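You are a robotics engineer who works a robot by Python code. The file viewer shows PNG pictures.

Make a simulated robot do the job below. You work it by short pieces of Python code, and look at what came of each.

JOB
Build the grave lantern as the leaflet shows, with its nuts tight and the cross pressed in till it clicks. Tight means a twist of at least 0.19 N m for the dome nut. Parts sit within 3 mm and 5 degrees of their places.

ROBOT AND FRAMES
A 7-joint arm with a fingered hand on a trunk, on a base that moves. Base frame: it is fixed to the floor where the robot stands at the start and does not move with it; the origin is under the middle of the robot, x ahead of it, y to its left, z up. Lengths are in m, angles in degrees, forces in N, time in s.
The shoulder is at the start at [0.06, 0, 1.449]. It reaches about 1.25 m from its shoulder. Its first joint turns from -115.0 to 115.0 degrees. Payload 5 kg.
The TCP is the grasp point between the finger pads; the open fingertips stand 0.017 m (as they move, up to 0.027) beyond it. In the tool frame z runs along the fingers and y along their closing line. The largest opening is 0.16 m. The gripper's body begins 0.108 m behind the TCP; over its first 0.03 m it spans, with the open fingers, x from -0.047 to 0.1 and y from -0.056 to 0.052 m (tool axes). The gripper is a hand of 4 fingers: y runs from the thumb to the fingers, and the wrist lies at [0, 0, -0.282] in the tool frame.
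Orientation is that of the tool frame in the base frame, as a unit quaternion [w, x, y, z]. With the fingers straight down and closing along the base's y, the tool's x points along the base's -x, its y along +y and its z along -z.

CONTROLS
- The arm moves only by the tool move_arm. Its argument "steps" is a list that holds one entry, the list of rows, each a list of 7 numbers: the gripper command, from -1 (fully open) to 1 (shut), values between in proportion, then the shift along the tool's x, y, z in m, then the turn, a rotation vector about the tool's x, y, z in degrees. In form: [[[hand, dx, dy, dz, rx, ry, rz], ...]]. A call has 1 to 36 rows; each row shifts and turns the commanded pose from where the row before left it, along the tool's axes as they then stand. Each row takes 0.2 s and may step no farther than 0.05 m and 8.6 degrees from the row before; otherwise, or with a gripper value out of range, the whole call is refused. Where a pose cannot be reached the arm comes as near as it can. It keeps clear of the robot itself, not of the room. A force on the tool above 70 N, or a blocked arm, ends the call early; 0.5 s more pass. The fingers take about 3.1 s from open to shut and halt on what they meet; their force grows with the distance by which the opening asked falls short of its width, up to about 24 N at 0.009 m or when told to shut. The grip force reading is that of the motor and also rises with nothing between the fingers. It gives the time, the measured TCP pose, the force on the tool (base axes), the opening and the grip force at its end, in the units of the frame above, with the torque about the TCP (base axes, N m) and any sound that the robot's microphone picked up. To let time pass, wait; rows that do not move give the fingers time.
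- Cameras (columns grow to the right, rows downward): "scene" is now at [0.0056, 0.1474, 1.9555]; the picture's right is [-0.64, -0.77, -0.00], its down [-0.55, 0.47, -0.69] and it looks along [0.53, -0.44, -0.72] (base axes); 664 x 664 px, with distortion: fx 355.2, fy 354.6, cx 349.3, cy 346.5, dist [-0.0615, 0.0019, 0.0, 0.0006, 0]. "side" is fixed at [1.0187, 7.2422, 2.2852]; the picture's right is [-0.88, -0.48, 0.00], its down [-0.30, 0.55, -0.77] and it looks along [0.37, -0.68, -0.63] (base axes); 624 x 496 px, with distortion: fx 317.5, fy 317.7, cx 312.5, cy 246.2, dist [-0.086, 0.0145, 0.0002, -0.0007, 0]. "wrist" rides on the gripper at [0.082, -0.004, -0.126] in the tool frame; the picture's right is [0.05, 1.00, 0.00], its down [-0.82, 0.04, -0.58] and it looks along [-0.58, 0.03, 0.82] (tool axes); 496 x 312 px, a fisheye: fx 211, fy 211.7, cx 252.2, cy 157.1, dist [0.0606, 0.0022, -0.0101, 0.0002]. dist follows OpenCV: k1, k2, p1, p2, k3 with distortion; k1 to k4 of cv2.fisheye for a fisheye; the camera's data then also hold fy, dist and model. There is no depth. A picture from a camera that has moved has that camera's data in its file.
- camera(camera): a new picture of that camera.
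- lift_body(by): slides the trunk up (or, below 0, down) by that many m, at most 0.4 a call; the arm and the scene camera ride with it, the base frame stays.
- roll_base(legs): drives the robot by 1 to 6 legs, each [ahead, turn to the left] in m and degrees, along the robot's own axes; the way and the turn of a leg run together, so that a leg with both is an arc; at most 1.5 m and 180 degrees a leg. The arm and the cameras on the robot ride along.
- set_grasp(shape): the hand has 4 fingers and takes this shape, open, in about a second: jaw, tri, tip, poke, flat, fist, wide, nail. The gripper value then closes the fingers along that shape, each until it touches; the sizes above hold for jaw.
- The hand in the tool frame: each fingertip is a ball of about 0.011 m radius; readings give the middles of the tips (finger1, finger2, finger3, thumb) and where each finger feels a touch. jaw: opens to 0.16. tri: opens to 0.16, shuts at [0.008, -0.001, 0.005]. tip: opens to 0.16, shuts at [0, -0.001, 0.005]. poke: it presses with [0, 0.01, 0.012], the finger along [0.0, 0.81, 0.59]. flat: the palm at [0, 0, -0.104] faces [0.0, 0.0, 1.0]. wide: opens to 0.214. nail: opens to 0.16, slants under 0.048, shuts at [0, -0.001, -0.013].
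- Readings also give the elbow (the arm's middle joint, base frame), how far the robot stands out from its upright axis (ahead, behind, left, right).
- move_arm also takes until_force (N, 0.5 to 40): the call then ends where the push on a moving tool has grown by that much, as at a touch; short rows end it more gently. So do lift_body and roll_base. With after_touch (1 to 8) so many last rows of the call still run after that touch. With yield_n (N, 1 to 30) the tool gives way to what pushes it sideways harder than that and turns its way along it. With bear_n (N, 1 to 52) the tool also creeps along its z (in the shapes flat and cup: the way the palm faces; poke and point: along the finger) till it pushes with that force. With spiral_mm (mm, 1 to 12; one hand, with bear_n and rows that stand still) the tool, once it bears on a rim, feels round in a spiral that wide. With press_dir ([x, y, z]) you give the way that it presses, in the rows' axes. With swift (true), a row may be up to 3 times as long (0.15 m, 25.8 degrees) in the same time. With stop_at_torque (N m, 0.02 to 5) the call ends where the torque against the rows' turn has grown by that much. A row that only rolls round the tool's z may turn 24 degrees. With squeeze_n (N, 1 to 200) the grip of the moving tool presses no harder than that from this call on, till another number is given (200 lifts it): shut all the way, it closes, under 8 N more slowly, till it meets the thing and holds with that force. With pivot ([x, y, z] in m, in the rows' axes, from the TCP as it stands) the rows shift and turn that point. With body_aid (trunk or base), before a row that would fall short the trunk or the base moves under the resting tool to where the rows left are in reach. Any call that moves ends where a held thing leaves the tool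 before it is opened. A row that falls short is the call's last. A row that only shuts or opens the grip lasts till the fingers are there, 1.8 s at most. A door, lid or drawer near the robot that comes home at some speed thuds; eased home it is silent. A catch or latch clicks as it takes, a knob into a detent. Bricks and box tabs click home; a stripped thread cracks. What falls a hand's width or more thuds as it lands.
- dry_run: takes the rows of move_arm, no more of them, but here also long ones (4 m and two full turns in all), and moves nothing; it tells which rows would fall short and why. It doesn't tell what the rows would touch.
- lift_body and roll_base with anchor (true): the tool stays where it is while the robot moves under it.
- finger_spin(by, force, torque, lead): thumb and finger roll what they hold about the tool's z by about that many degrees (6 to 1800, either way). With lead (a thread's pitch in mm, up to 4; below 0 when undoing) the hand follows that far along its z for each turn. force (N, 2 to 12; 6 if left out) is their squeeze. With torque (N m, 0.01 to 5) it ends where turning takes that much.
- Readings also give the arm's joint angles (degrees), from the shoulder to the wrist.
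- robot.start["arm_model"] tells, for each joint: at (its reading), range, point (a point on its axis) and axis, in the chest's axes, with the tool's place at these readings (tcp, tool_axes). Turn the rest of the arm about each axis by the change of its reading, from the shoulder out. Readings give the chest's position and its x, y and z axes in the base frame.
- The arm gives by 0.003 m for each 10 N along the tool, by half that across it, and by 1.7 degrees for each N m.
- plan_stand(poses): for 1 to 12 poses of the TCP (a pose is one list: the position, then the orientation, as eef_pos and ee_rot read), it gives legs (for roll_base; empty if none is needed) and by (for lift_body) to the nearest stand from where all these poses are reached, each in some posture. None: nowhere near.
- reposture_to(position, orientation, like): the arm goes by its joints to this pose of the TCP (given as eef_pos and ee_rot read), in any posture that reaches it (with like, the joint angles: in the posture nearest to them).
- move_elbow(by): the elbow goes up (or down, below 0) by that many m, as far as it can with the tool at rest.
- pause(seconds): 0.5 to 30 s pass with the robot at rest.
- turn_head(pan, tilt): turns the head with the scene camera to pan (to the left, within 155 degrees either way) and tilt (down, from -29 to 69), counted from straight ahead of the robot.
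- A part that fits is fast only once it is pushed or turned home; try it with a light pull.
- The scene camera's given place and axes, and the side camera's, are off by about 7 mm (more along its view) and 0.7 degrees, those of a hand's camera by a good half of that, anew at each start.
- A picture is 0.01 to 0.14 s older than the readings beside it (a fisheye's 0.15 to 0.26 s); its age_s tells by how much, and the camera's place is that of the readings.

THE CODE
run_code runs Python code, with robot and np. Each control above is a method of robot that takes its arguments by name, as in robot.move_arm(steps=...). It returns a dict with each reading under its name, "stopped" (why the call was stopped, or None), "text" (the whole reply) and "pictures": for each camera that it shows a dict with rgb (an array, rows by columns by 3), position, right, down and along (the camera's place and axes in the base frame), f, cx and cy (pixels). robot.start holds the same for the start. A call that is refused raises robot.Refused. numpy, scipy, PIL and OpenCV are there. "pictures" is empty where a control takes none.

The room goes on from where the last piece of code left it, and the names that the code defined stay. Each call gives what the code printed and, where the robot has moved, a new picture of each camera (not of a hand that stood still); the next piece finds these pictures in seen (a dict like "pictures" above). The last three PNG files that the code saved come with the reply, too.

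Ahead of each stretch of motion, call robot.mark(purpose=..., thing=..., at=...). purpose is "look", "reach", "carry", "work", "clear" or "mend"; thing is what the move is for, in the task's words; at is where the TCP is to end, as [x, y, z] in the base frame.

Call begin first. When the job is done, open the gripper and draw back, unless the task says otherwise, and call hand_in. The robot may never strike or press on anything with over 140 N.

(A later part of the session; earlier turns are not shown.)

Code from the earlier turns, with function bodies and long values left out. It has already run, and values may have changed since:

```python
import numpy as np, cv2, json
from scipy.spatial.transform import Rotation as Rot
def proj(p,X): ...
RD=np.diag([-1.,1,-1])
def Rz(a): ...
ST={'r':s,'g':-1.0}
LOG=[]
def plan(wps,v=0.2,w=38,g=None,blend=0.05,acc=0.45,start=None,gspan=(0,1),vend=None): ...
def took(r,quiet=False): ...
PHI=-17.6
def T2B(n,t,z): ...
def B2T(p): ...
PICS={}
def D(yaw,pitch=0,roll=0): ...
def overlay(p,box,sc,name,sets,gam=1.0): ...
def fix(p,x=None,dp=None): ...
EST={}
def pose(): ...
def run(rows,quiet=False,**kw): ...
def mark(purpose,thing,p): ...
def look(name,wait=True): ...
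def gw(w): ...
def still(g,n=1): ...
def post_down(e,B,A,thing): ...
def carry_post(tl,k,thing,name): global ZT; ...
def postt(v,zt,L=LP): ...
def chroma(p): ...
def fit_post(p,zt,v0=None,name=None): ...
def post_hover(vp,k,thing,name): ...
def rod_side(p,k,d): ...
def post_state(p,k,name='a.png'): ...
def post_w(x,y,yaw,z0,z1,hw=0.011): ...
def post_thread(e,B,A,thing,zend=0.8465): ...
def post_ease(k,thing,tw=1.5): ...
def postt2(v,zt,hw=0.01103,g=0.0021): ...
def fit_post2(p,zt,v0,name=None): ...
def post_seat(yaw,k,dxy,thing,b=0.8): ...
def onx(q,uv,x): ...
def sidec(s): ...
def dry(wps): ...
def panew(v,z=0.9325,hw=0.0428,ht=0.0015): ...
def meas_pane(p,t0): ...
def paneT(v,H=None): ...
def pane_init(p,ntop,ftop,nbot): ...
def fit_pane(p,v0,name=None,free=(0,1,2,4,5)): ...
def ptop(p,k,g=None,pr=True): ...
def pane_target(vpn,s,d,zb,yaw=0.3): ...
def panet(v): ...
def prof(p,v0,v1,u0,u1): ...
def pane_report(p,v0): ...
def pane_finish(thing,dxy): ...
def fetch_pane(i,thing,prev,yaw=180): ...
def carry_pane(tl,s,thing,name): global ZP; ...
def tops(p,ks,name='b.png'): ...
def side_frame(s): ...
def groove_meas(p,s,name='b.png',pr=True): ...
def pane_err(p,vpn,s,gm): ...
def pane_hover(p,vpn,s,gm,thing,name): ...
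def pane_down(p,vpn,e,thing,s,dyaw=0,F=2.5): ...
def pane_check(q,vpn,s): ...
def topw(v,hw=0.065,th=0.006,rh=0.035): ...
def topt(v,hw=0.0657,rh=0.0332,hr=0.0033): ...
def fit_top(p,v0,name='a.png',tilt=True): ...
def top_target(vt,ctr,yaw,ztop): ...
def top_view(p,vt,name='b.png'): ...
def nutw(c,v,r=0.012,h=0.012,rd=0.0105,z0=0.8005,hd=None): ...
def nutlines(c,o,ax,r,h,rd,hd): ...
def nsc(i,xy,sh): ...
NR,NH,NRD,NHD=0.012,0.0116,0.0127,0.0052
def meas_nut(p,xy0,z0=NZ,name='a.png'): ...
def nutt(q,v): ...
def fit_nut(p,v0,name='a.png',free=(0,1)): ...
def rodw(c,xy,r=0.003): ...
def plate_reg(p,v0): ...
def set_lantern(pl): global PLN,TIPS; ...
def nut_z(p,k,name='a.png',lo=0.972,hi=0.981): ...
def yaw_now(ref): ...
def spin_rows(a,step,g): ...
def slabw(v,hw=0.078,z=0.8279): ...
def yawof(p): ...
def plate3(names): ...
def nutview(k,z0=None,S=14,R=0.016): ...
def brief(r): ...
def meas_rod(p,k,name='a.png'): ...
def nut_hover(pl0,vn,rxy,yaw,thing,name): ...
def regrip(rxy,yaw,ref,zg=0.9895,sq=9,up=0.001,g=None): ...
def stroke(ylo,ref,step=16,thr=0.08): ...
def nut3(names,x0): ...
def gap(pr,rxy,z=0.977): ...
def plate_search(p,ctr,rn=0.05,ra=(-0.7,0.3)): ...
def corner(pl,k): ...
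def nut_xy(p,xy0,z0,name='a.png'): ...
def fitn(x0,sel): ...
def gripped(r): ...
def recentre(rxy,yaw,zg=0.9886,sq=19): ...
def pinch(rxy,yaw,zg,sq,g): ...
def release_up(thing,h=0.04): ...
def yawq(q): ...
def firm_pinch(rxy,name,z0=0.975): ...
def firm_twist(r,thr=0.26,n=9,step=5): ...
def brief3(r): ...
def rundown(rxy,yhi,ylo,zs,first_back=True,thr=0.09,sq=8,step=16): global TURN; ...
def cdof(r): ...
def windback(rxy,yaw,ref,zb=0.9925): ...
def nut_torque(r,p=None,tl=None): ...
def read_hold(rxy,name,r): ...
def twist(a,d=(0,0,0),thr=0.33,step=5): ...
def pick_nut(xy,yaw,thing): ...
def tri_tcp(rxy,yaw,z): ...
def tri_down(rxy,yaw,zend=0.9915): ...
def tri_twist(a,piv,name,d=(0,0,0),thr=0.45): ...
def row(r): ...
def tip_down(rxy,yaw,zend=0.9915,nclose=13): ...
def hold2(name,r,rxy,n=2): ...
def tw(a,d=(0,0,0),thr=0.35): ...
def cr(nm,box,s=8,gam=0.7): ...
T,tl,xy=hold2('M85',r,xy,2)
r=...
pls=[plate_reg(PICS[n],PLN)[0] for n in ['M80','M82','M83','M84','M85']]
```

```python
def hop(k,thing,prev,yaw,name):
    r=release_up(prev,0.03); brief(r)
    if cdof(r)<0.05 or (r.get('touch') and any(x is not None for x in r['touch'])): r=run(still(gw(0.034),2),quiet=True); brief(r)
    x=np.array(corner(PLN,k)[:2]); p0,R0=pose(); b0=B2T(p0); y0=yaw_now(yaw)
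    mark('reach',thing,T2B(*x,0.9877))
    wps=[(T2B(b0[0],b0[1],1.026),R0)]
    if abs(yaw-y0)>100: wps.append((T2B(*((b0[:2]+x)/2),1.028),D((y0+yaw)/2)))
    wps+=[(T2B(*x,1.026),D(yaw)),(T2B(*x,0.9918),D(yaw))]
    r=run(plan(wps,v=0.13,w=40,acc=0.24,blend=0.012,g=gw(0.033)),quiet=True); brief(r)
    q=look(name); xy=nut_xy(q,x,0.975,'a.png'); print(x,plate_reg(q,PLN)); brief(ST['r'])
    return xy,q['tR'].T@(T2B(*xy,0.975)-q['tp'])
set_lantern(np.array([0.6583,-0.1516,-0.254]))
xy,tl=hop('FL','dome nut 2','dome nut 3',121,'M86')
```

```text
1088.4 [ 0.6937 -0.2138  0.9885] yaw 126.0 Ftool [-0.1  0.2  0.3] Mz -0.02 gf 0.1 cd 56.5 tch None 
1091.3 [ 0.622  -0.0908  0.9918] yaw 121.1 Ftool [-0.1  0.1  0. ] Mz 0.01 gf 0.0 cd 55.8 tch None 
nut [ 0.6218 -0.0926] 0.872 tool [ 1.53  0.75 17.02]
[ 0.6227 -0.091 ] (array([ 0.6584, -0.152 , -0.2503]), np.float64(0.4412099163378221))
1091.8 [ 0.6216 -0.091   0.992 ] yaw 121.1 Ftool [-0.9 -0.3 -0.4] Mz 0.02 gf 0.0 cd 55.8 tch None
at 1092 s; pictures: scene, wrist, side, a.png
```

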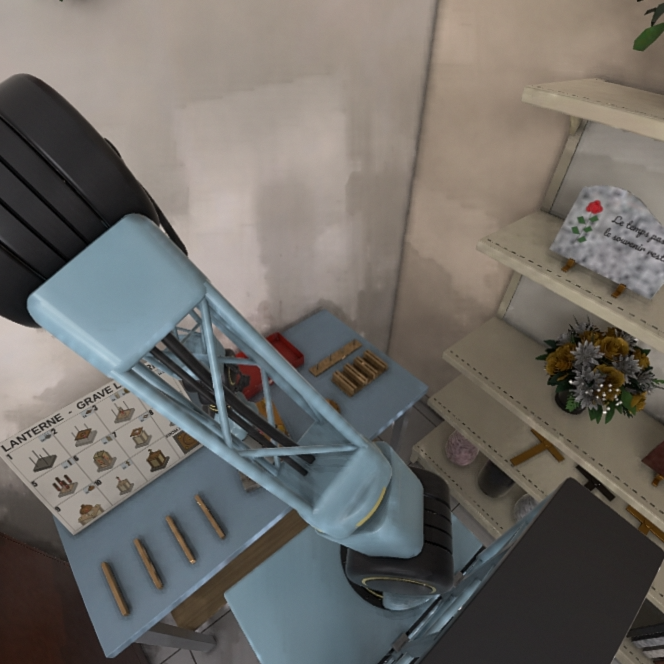

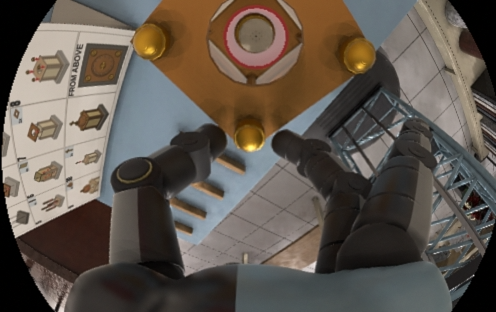

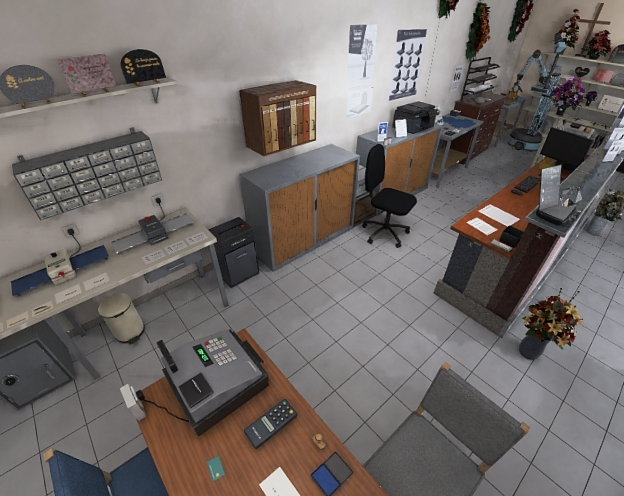

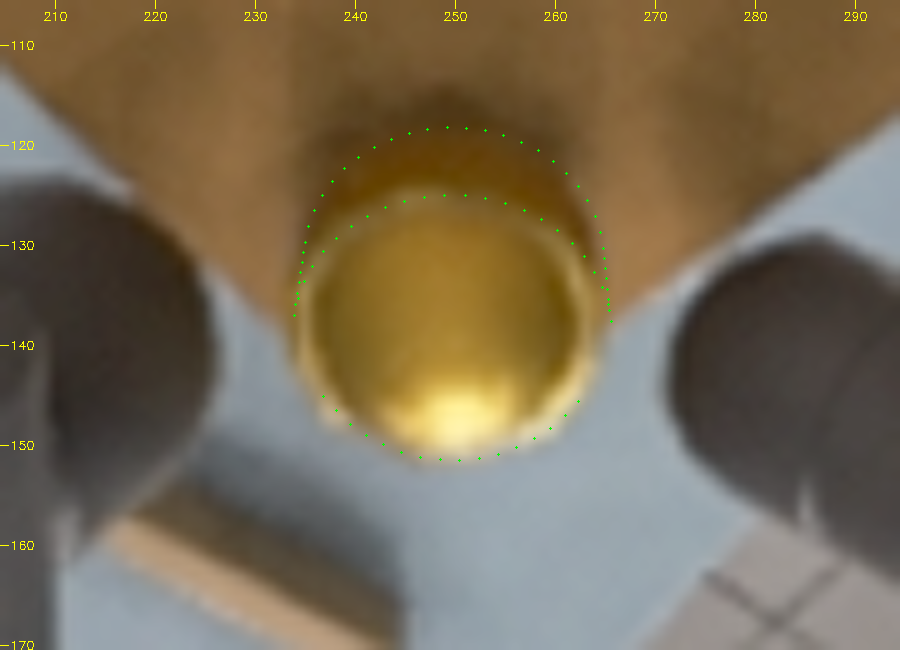

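```python
def low_pinch(tl,z):
    dx=float(tl[0]-0.0003); dy=float(tl[1]-0.0003); dz=float(z-0.9884)
    r=run([[gw(0.028),dx/2,dy/2,dz/2,0,0,0],[gw(0.026),dx/2,dy/2,dz/2,0,0,0]]+still(gw(0.002))+[[gw(0.002),0,0,0.0009,0,0,0]]+still(gw(0.002)),squeeze_n=24,quiet=True); brief(r); return r
r=low_pinch(tl,PICS['M86']['tp'][2])
T,tl,xy=hold2('M87',r,xy)
if abs(tl[0]-0.0003)<0.0011:
    mark('work','dome nut 2',T2B(*xy,0.9872))
    r=tw(7,d=(float(np.clip(tl[0]-0.0003,-.0005,.0005)),0,0.0003),thr=0.32); T,tl,xy=hold2('M88',r,xy,2)
```

```text
1093.6 [ 0.623  -0.0945  0.9868] yaw 121.2 Ftool [ 0.8  0.9 -1.5] Mz 0.0 gf 23.3 cd 37.1 tch ([-0.0013, 0.0109, 0.0046], [0.0008, -0.0118, 0.0045]) 
nut [ 0.6226 -0.0937] 0.88 tool [-0.25 -0.25 11.81]
1094.1 [ 0.6225 -0.0941  0.9868] yaw 121.2 Ftool [ 0.8  0.1 -1.7] Mz 0.06 gf 23.7 cd 37.1 tch ([-0.0016, 0.011, 0.0035], [0.0007, -0.0124, 0.0047]) 
   T [0.   0.06] mean 0.03 meanF [ 0.3  0.4 -1.6]
1095.2 [ 0.6226 -0.094   0.9867] yaw 474.1 Ftool [ 0.5  0.6 -1. ] Mz 0.08 gf 24.1 cd 36.5 tch ([-0.0016, 0.0118, 0.0035], [0.0012, -0.012, 0.0032]) 
nut [ 0.6231 -0.0927] 0.802 tool [-0.42 -0.37 12.44]
1095.7 [ 0.623  -0.0932  0.9874] yaw 474.1 Ftool [ 2.1  0.4 -0.6] Mz 0.05 gf 23.7 cd 36.5 tch ([-0.0007, 0.0116, 0.0037], [0.0009, -0.0116, 0.0038]) 
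   T [0.08 0.05] mean 0.065 meanF [ 1.9  0.9 -0.5]
at 1096 s; pictures: scene, wrist, side, a.png
```

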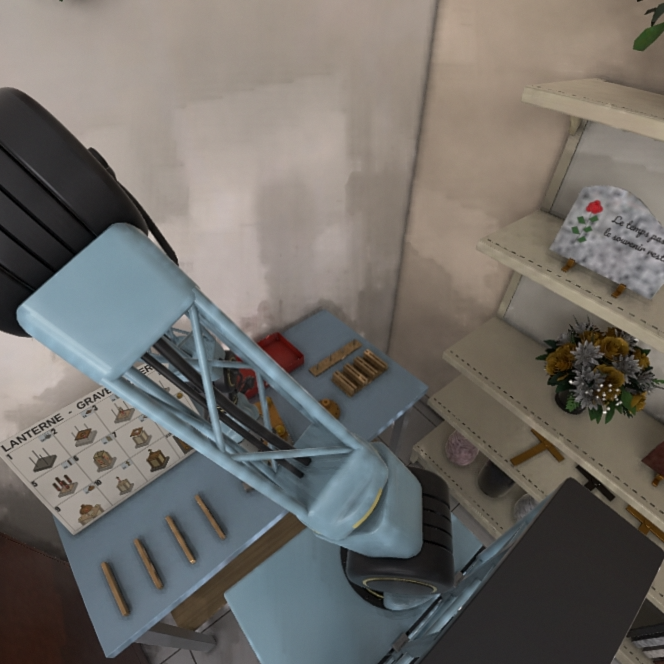

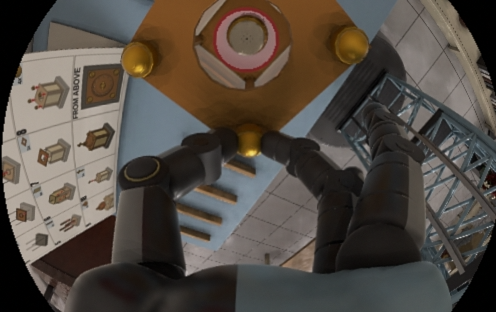

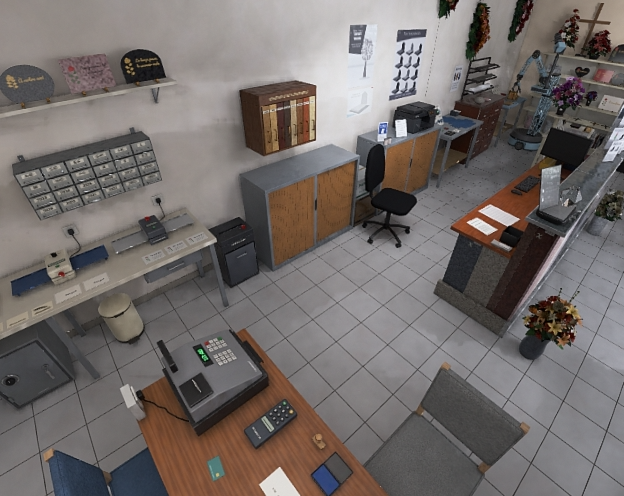

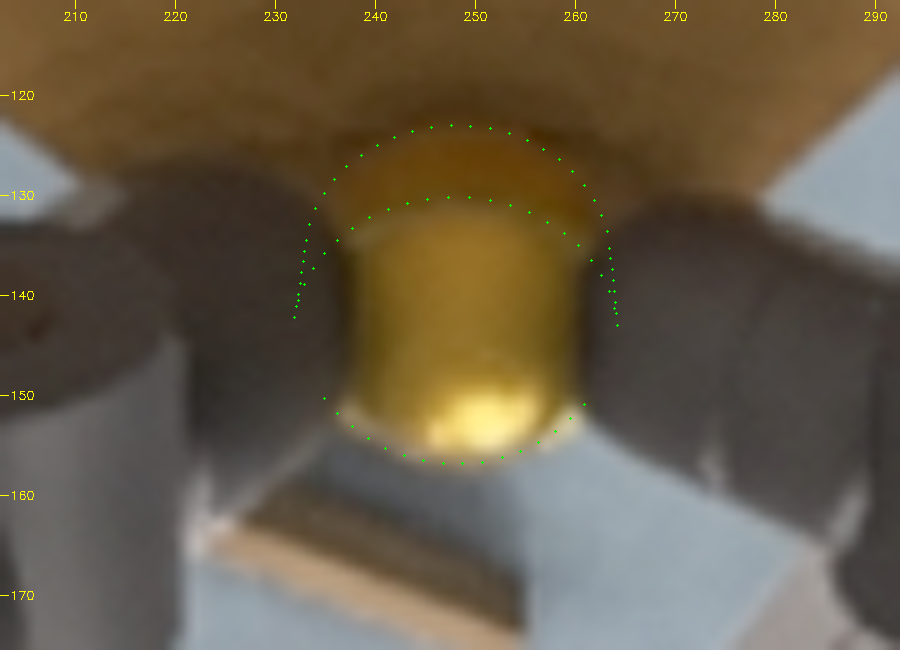

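```python
r=tw(7,d=(-0.0004,0,0.0004),thr=0.28); T,tl,xy=hold2('M89',r,xy,2)
```

```text
1096.6 [ 0.6229 -0.0934  0.9869] yaw 467.3 Ftool [ 2.1  0.5 -2.8] Mz 0.04 gf 23.8 cd 36.7 tch ([-0.0008, 0.0108, 0.0043], [0.0008, -0.013, 0.0039]) 
nut [ 0.6223 -0.0928] 0.839 tool [-0.72  0.03 12.39]
1097.1 [ 0.6225 -0.0935  0.9874] yaw 467.3 Ftool [ 1.3 -0.3 -3.1] Mz 0.12 gf 23.7 cd 36.7 tch ([-0.0009, 0.0119, 0.0038], [0.0014, -0.0123, 0.0036]) 
   T [0.04 0.12] mean 0.08 meanF [ 1.9  0.2 -3.4]
at 1097 s; pictures: scene, wrist, side, a.png
```

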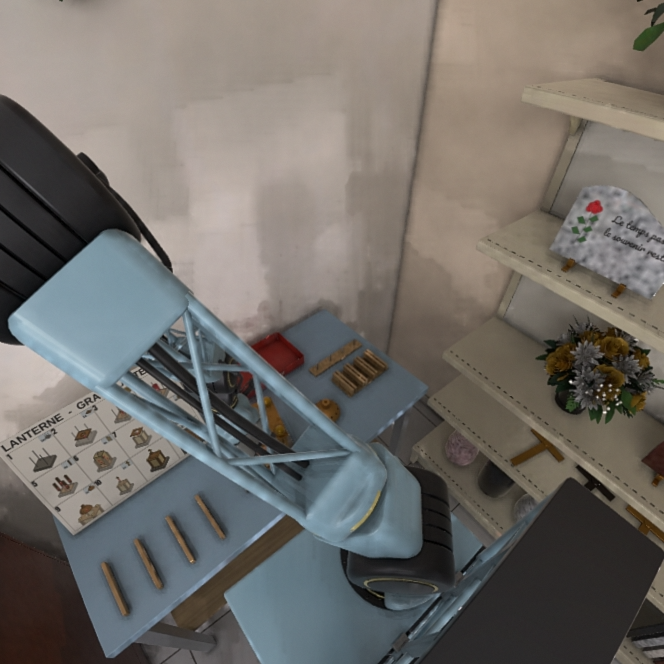

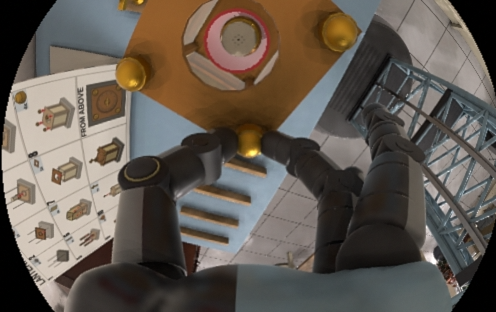

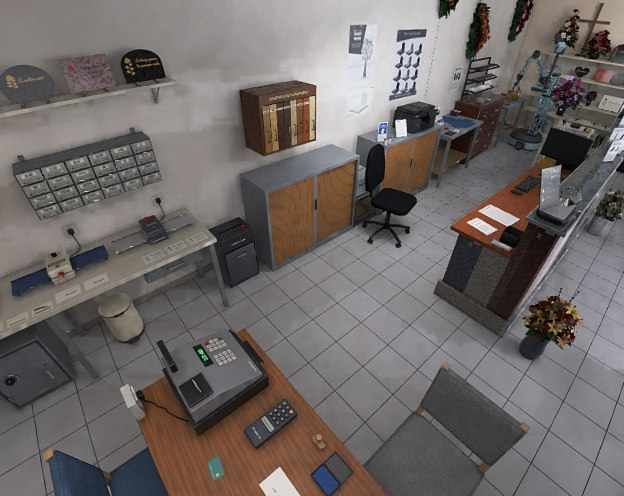

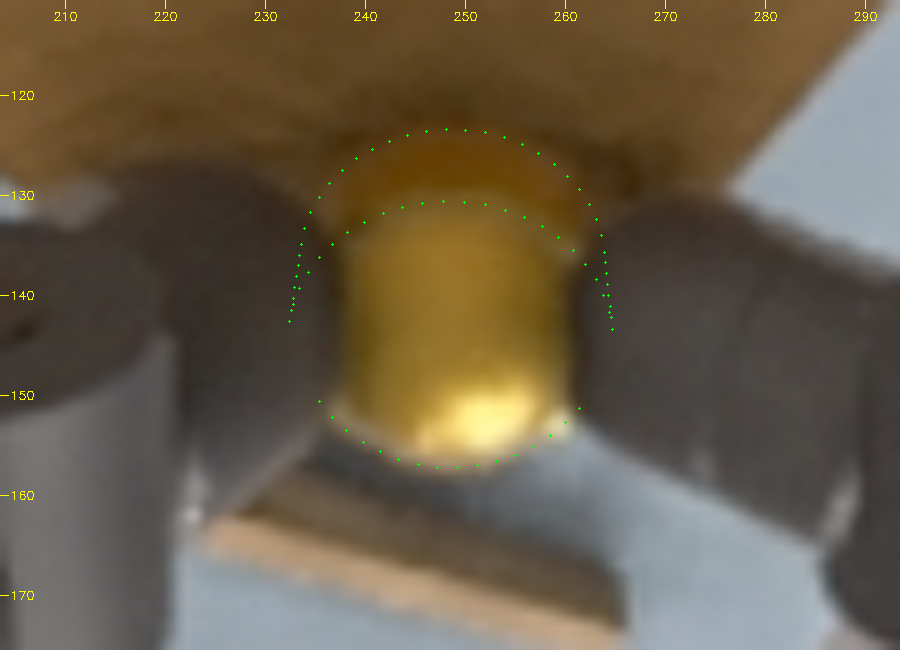

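```python
def offs(r):
    t=r.get('touch')
    return None if not t or t[1] is None or t[3] is None else ((t[3][0]-t[1][0])/2*1e3,(t[3][0]+t[1][0])/2*1e3)
def tighten(ylo,goal=0.245,maxn=8,big=8):
    hist=[]
    for i in range(maxn):
        Tl=np.mean(hist[-2:]) if hist else 0.1
        a=big if Tl<0.17 else 4.5
        if yaw_now(ylo+60)-a<ylo: print('yaw limit'); break
        rows=spin_rows(a,3,ST['g'])+still(ST['g'],2)
        o=offs(ST['r']); p,R=pose()
        if p[2]>0.9878: rows[0][3]=0.0003
        r=run(rows,stop_at_torque=0.3,quiet=True); R=pose()[1]
        F=R.T@np.array(r.get('mean force') or r['contact_force']); T=r['moment'][2]; hist.append(T); o=offs(r)
        print('yaw %.1f'%yaw_now(ylo+60),'z %.4f'%pose()[0][2],'T',T,'F',F.round(1),'gf',r['gripper_force'],'cd %.1f'%(cdof(r)*1e3),'off',o and np.round(o,1),r['stopped'] or '')
        if r['stopped'] or o is None or abs(F[0])>4.5 or abs(F[1])>5.5 or r['gripper_force']<18 or abs(o[1])>1.5: break
        if len(hist)>=2 and np.mean(hist[-2:])>=goal or T>goal+0.04: break
    return r
r=tighten(45,maxn=5); T,tl,xy=hold2('M90',r,xy,2)
```

```text
yaw 99.3 z 0.9870 T 0.05 F [ 1.3  1.3 -2.6] gf 24.4 cd 33.9 off [1.  0.4] 
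yaw 91.3 z 0.9868 T 0.16 F [ 2.7  2.  -3.7] gf 24.3 cd 33.9 off [1.1 0.1] 
yaw 83.4 z 0.9868 T 0.21 F [ 1.5  0.7 -3.4] gf 24.6 cd 33.9 off [ 1.  -0.2] 
yaw 79.0 z 0.9867 T 0.23 F [ 1.4  0.9 -3. ] gf 23.7 cd 33.9 off [0.5 0. ] 
yaw 74.5 z 0.9867 T 0.23 F [ 0.5  0.5 -3.1] gf 24.1 cd 33.9 off [0.9 0.4] 
nut [ 0.6226 -0.0933] 0.742 tool [ 0.07 -0.23 11.78]
1103.0 [ 0.6224 -0.0931  0.9868] yaw 434.5 Ftool [ 1.   0.6 -3.3] Mz 0.26 gf 24.3 cd 33.9 tch ([-0.0012, 0.0114, 0.0043], [0.0008, -0.012, 0.0038]) 
   T [0.23 0.26] mean 0.245 meanF [ 0.6  0.3 -3.2]
at 1103 s; pictures: scene, wrist, side, a.png
```

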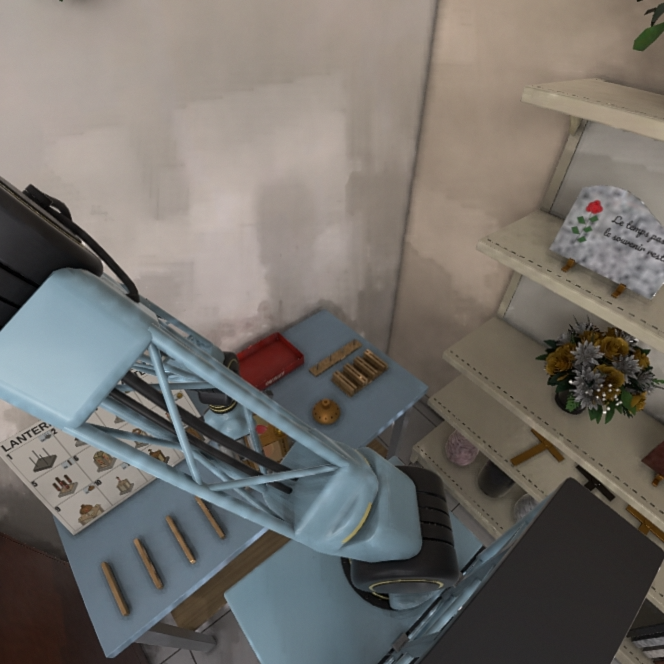

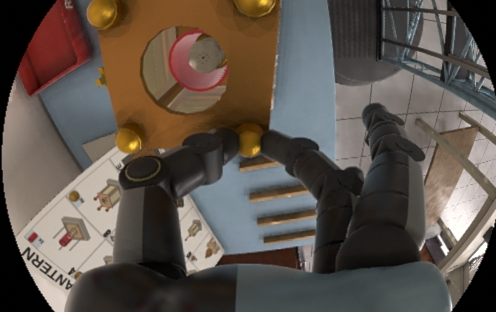

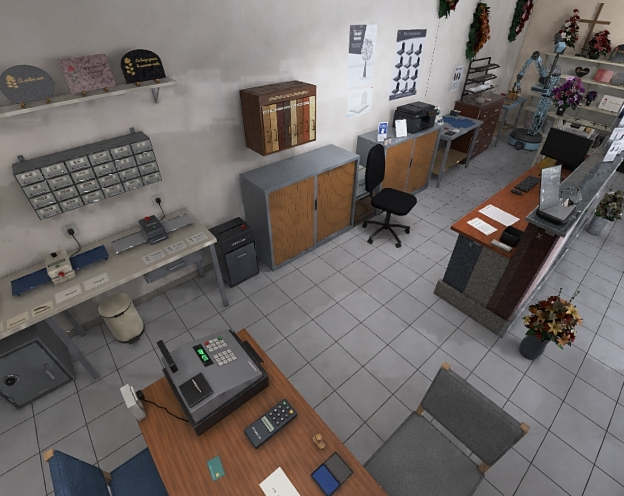

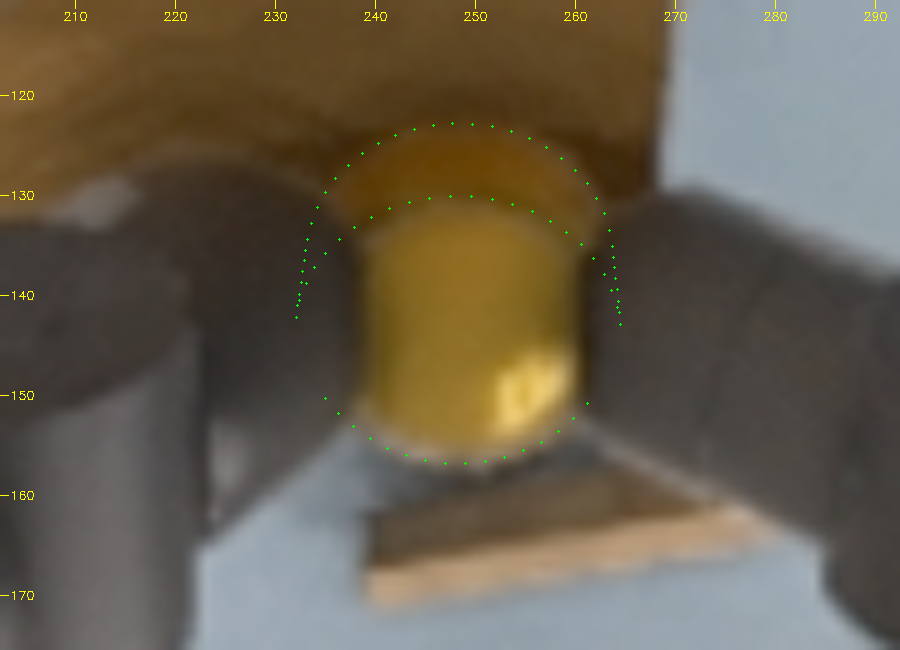

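```python
print(plate_reg(PICS['M90'],PLN))
xy,tl=hop('BL','dome nut 1','dome nut 2',262,'M91')
```

```text
(array([ 0.6584, -0.1525, -0.2552]), np.float64(0.31658889718715716))
1104.7 [ 0.6226 -0.0927  0.9888] yaw 434.3 Ftool [-0.4 -0.7 -0.8] Mz 0.04 gf 0.0 cd 58.4 tch None 
1108.5 [ 0.6471 -0.0981  1.0259] yaw 391.3 Ftool [-0.6 -0.1  0.2] Mz -0.02 gf 0.1 cd 58.4 tch None 
nut [ 0.7189 -0.115 ] 0.117 tool [-52.55 -51.72  51.59]
[ 0.7189 -0.116 ] (array([ 0.6593, -0.1517, -0.2476]), np.float64(0.4911433657437955))
1109.0 [ 0.647  -0.098   1.0263] yaw 391.3 Ftool [ 0.4 -0.2 -0. ] Mz -0.02 gf 0.0 cd 58.4 tch None
at 1109 s; pictures: scene, wrist, side, a.png
```

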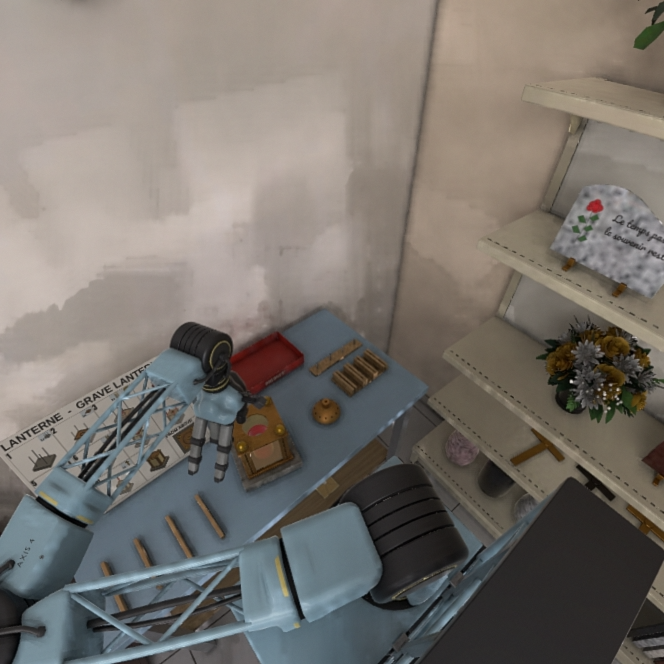

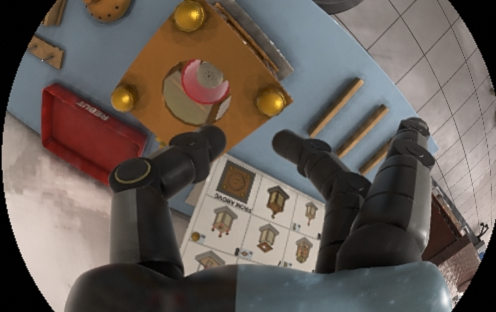

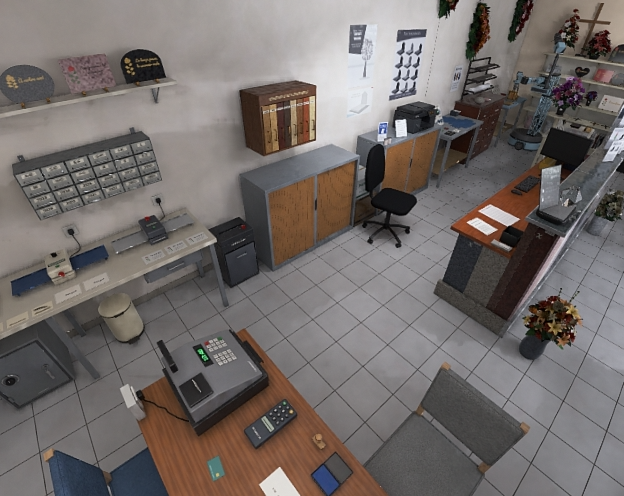

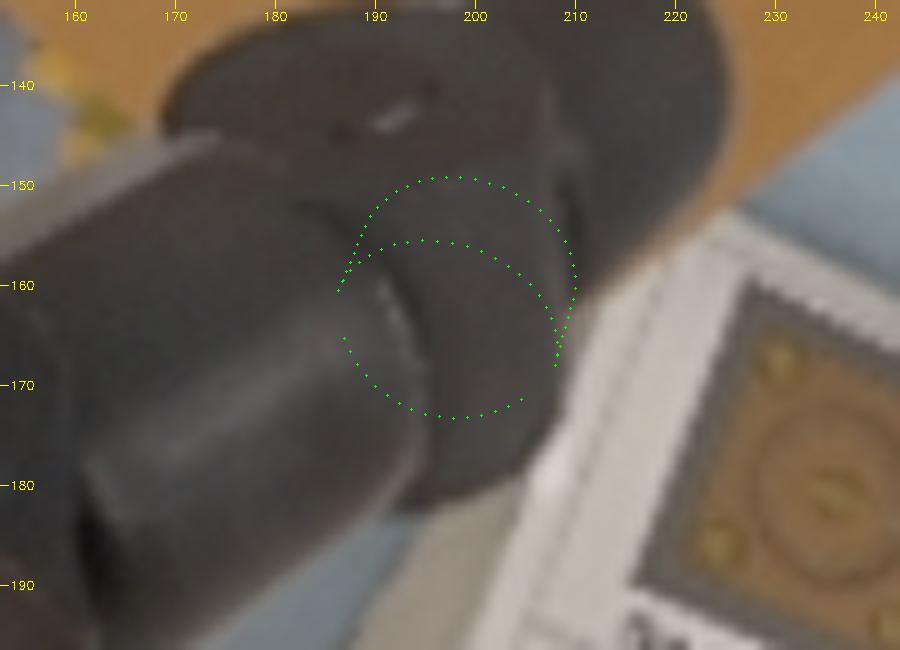

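```python
print(LOG[-2]['text'][:1200])
x1=np.array(corner(PLN,'BL')[:2]); p0,R0=pose(); b0=B2T(p0)
wps=[(T2B(*(b0[:2]+(x1-b0[:2])*f),1.028),D(31+(250-31)*f)) for f in (0.25,0.5,0.75,1.0)]+[(T2B(*x1,0.9918),D(250))]
print(dry(wps)['text'])
```

```text
time_s: 1108.5
eef_pos: [0.5878, -0.2891, 1.0266]
ee_rot: [0.001, -0.12, 0.993, -0.002]
contact_force: [0.6, 0.0, -0.2]
moment: [0.0, -0.01, -0.02]
width: 0.0345
gripper_force: 0.1
shape: tip
fingertips: [[0.03, 0.1216, -0.0115], [-0.0002, 0.0285, 0.0056], [-0.0295, 0.1245, -0.0147], [0.0, -0.0299, 0.0041]]
joint angles: [-71.9, 90.7, -95.8, 135.2, 86.5, 94.4, 172.4]
elbow: [0.496, 0.1615, 1.2685]
out of reach, approached as far as the arm can: row 9 (row 9: joint 7 at its end (1 is at the shoulder); short by 0.004 m and 7.0 degrees)
joints allow a turn about the tool's z of: [0.0, -340.0]
trunk travel left (down, up): [-0.628, 0.362]
robot x, y, heading: [0.0932, -0.1811, -20.6]
stands out: [0.561, 0.31, 0.541, 0.35]
chest position: [0.094, -0.1776, 1.2705]
chest axes: [[0.9359, -0.3523, -0.0002], [0.3523, 0.9359, -0.0004], [0.0003, 0.0003, 1.0]]
head pan, tilt: [-40.1, 46.4]
stops so far: 1, the hardest at 89 N
every row is in reach
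fingertips at the last pose, as now bent (base frame): [[0.764, -0.379, 1.004], [0.672, -0.345, 0.986], [0.73, -0.428, 1.007], [0.626, -0.309, 0.988]]
at 1109 s; pictures: scene, wrist, side
```

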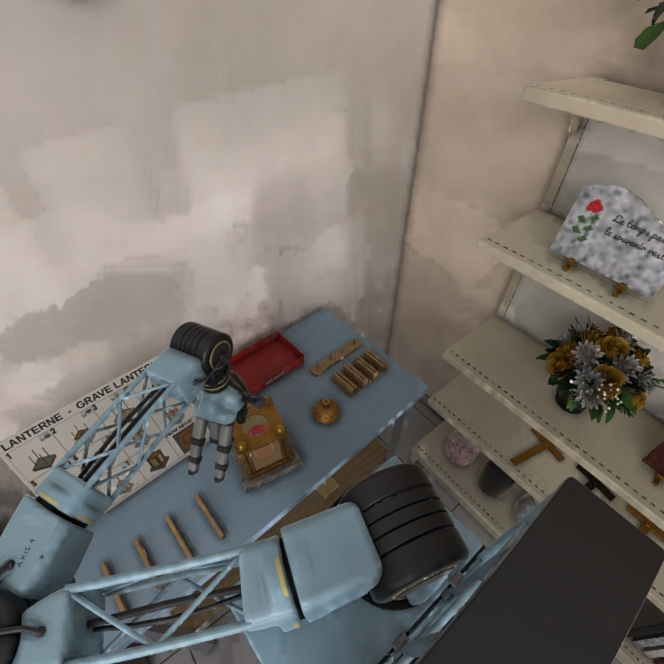

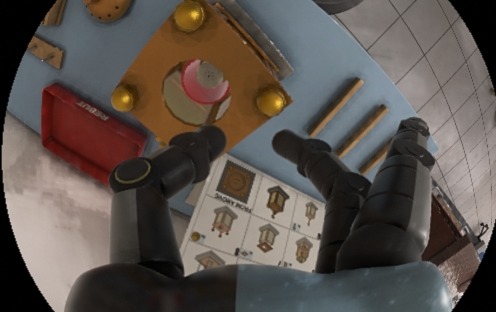

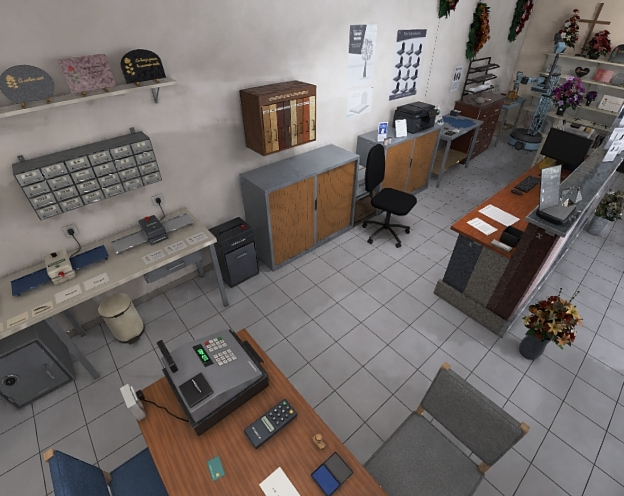

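```python
mark('mend','dome nut 1',T2B(*x1,0.9877))
wps=[(T2B(*(b0[:2]+(x1-b0[:2])*f),1.03 if f<1 else 1.024),D(31+(250-31)*f)) for f in (0.25,0.5,0.75,1.0)]+[(T2B(*x1,1.012),D(250))]
r=run(plan(wps,v=0.13,w=41,acc=0.3,blend=0.008),quiet=True); brief(r); print(r['joint angles'],r['elbow'])
EST['pred']=None
q=look('M92'); xy=nut_xy(q,x1,0.975,'a.png'); print(x1,plate_reg(q,PLN)); brief(ST['r']); print(B2T(np.array(ST['r']['eef_pos'])))
```

```text
1115.5 [ 0.7188 -0.1169  1.0127] yaw 249.6 Ftool [0.2 0.2 0.2] Mz 0.0 gf 0.1 cd 57.4 tch None 
[-65.0, 84.4, -89.5, 125.3, 85.5, 86.7, -42.8] [0.5351, 0.1165, 1.3191]
nut [ 0.72  -0.117] 0.422 tool [ 0.32  1.49 38.07]
[ 0.7189 -0.116 ] (array([ 0.6591, -0.1531, -0.2518]), np.float64(0.3447991655520264))
1116.0 [ 0.7187 -0.1169  1.0131] yaw 249.6 Ftool [ 0.9  0.3 -0.1] Mz 0.01 gf 0.0 cd 57.4 tch None 
[ 0.7187 -0.1173  1.0126]
at 1116 s; pictures: scene, wrist, side, a.png
```

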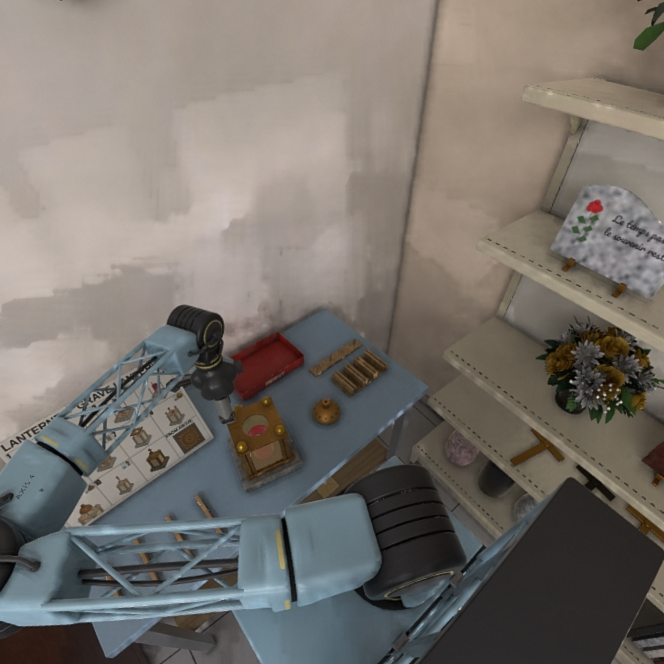

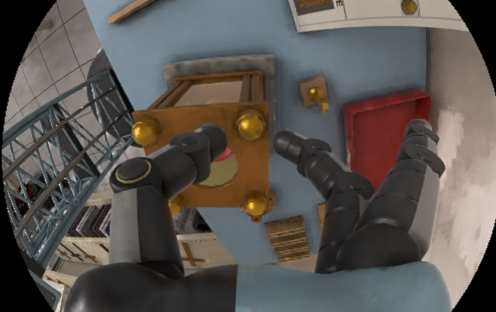

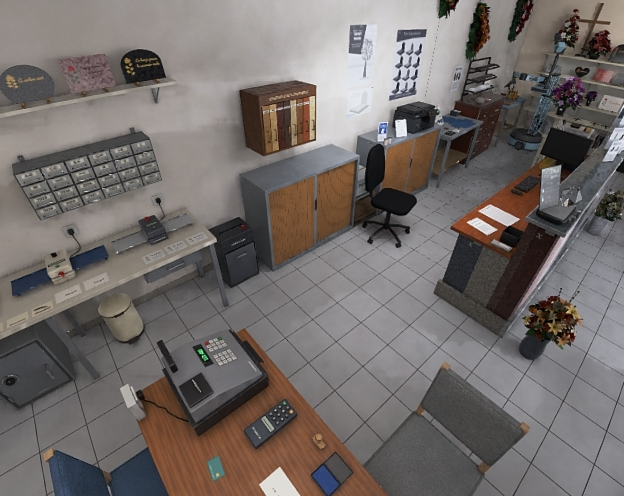

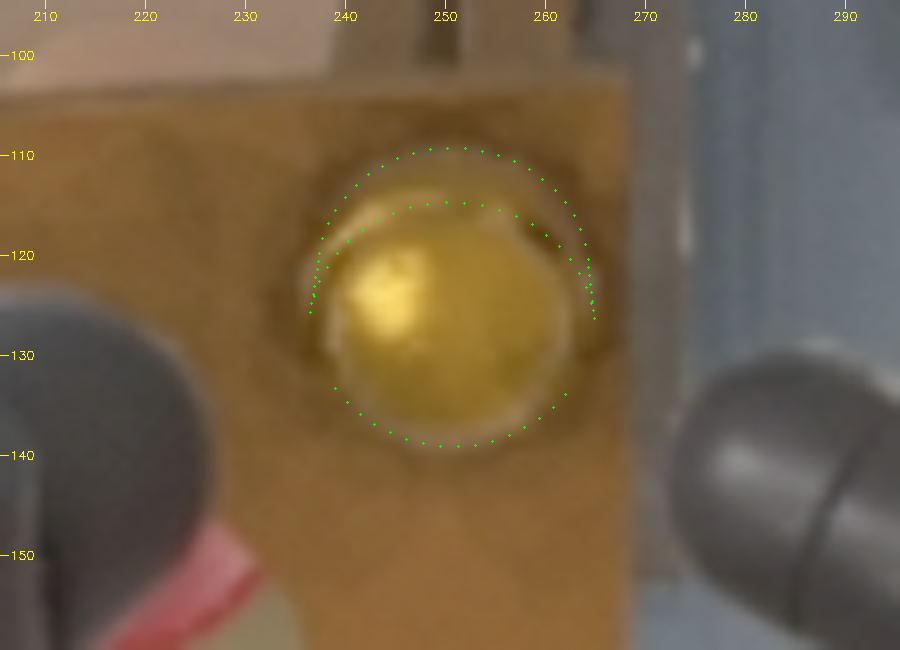

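```python
print(B2T(np.array(r['elbow'])))
r=robot.move_elbow(by=0.38); took(r,True); print(r['text'][:900])
q=look('M93'); xy=nut_xy(q,xy,0.975,'a.png'); print(x1,plate_reg(q,PLN)); brief(ST['r'])
```

```text
[0.4748 0.2728 1.3191]
time_s: 1120.7
eef_pos: [0.6498, -0.329, 1.0123]
ee_rot: [-0.002, 0.899, 0.439, -0.001]
contact_force: [0.0, -0.2, 0.7]
moment: [-0.02, 0.03, 0.03]
width: 0.0342
gripper_force: 0.1
shape: tip
fingertips: [[0.0295, 0.1252, -0.0156], [-0.0002, 0.0285, 0.0056], [-0.0295, 0.1245, -0.0147], [0.0001, -0.0289, 0.0038]]
joint angles: [-22.9, 30.2, -19.8, 125.3, 21.7, 27.9, 3.5]
elbow: [0.4368, -0.1984, 1.6837]
trunk travel left (down, up): [-0.628, 0.362]
robot x, y, heading: [0.0932, -0.1811, -20.6]
stands out: [0.72, 0.31, 0.35, 0.35]
chest position: [0.0937, -0.1772, 1.2726]
chest axes: [[0.9359, -0.3523, -0.0001], [0.3523, 0.9359, -0.0004], [0.0002, 0.0004, 1.0]]
head pan, tilt: [-40.1, 46.4]
stops so far: 1, the hardest at 89 N
nut [ 0.7202 -0.1171] 0.532 tool [ 0.63  1.46 37.47]
[ 0.7189 -0.116 ] (array([ 0.6591, -0.153 , -0.2536]), np.float64(0.35784013419499483))
1121.2 [ 0.7188 -0.1173  1.0125] yaw 249.6 Ftool [-0.2  0.3 -0. ] Mz 0.01 gf 0.1 cd 57.4 tch None
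at 1121 s; pictures: scene, wrist, side, a.png
```

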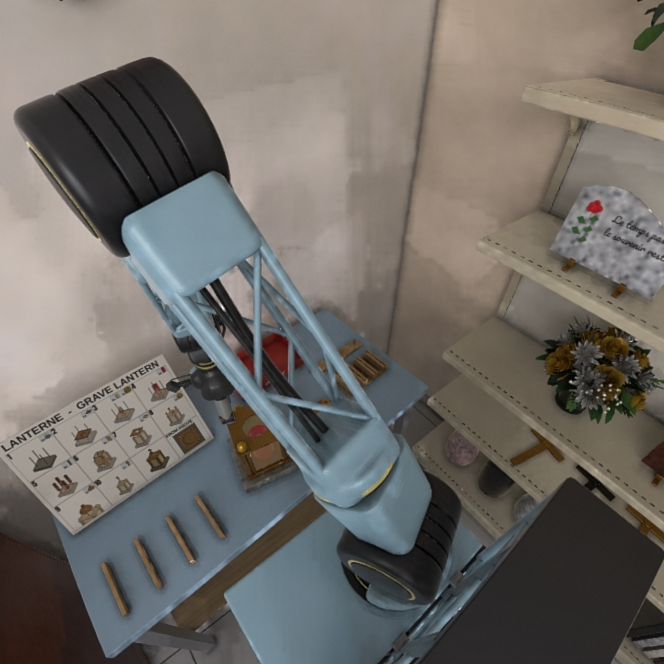

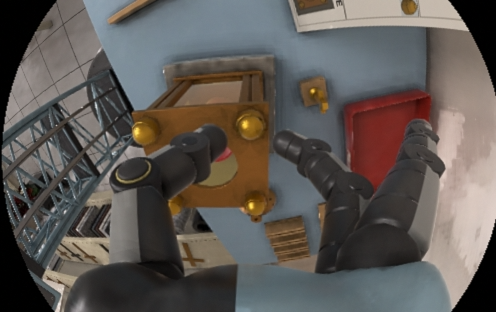

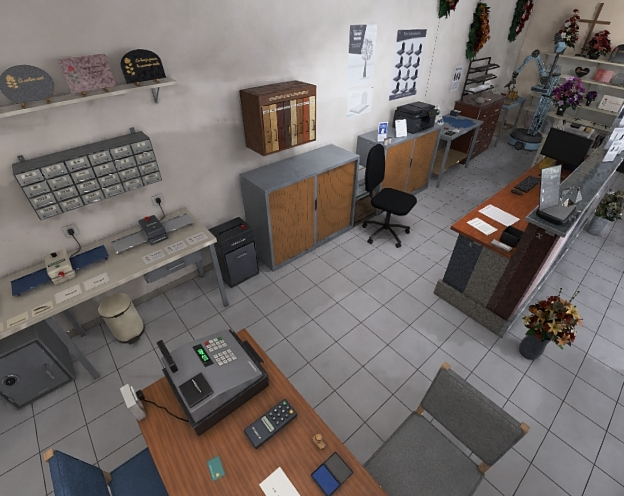

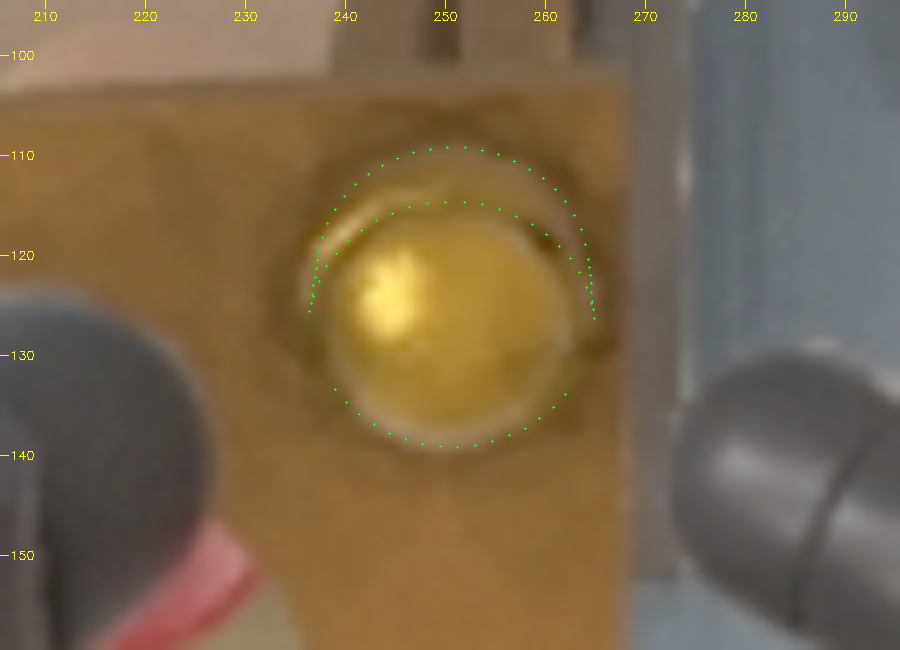

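```python
mark('reach','dome nut 1',T2B(*xy,0.9877))
r=run(plan([(T2B(*xy,0.9918),D(268))],v=0.06,w=30,acc=0.15),quiet=True); brief(r)
q=look('M94'); xy=nut_xy(q,xy,0.975,'a.png'); tl=q['tR'].T@(T2B(*xy,0.975)-q['tp']); brief(ST['r'])
```

```text
1123.1 [ 0.7202 -0.117   0.9915] yaw 268.1 Ftool [ 1.1 -0.6  0.4] Mz -0.02 gf 0.0 cd 57.4 tch None 
nut [ 0.7215 -0.1191] 0.517 tool [-1.89  1.64 15.86]
1123.6 [ 0.7199 -0.1171  0.9909] yaw 268.2 Ftool [-0.4 -0.2 -0.3] Mz -0.02 gf 0.0 cd 57.4 tch None
at 1124 s; pictures: scene, wrist, side, a.png
```

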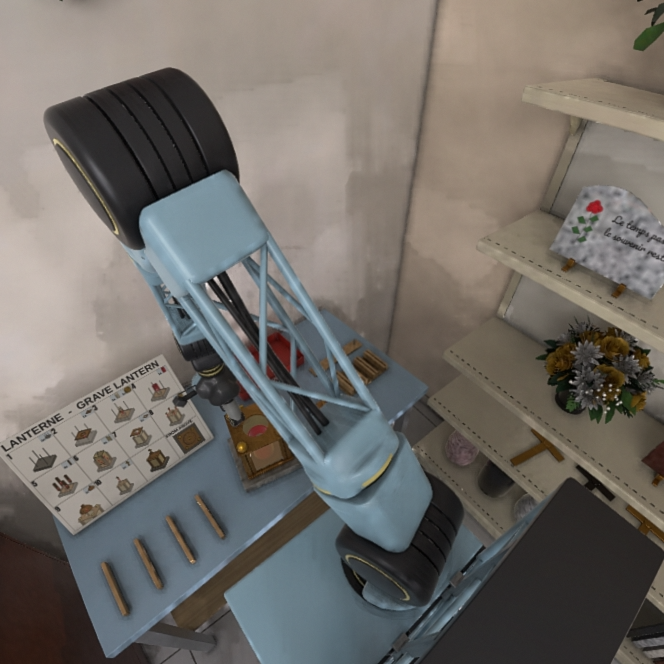

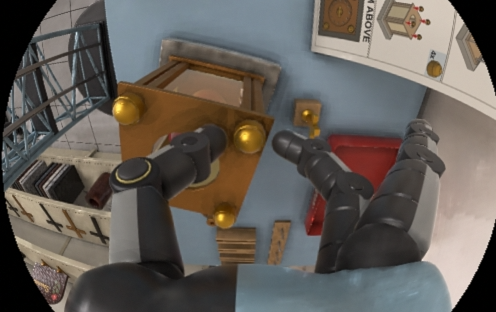

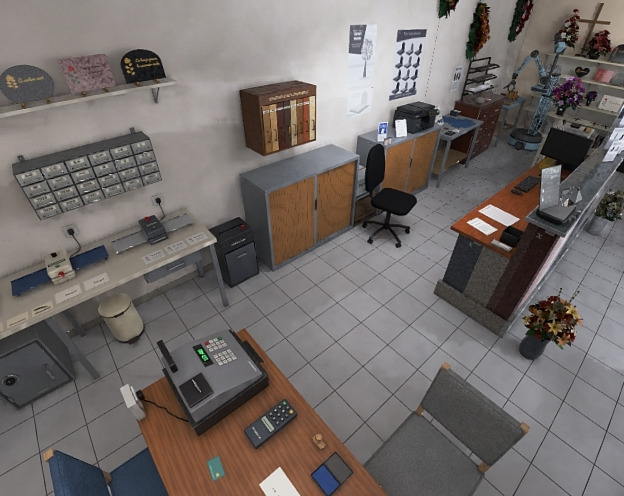

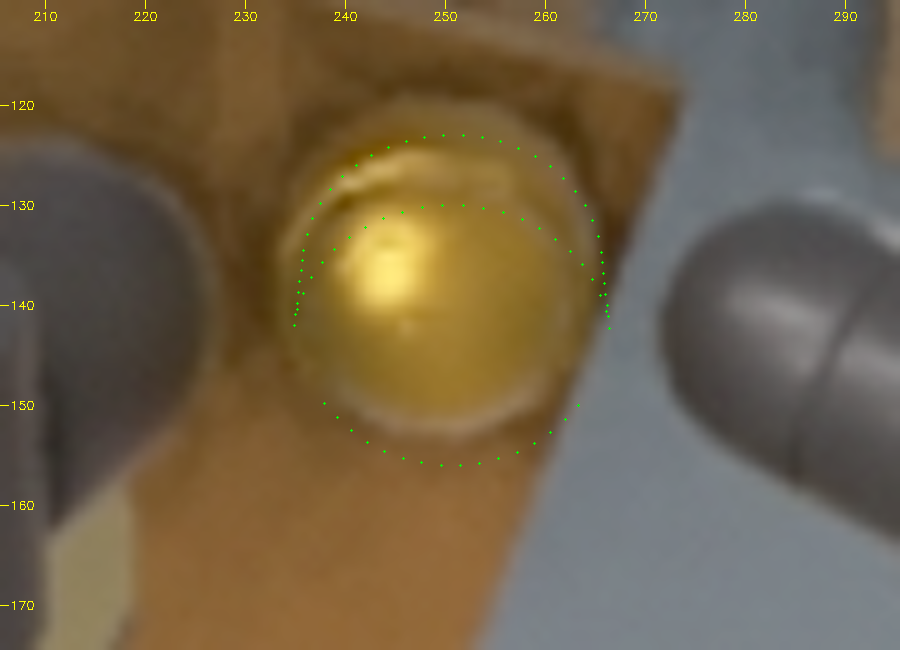

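```python
tl=np.array([0.0010,0.0006,0.016]); xy=B2T(q['tp']+q['tR']@tl)[:2]; print(xy)
r=low_pinch(tl,0.9912)
q=look('M95'); brief(ST['r']); print(r['moment'],ST['r']['moment'],q['tR'].T@np.array(ST['r']['mean force']),offs(r),offs(ST['r']))
c=fix(q); overlay(q,(204,105,294,170),10,'a.png',[np.vstack([proj(c,l) for l in nutw(c,B2T(q['tp']+q['tR']@[0.0003,0,0.012])[:2],NR,NH,NRD,z0=0.975,hd=NHD)])],gam=0.7)
```

```text
[ 0.7205 -0.1162]
1125.1 [ 0.7203 -0.1159  0.9875] yaw 268.1 Ftool [ 0.8  2.  -1.5] Mz -0.11 gf 24.1 cd 41.8 tch ([0.0008, 0.0126, 0.0046], [-0.001, -0.0121, 0.0044]) 
1125.6 [ 0.7201 -0.115   0.9879] yaw 268.0 Ftool [ 0.8  1.5 -1.1] Mz -0.12 gf 23.7 cd 41.8 tch ([-0.0001, 0.0121, 0.0047], [-0.0013, -0.0126, 0.0043]) 
[-0.04, 0.01, -0.11] [-0.02, 0.03, -0.12] [ 1.5213  2.3992 -0.1075] (-0.9, -0.09999999999999999) (-0.6, -0.7)
at 1126 s; pictures: scene, wrist, side, a.png
```

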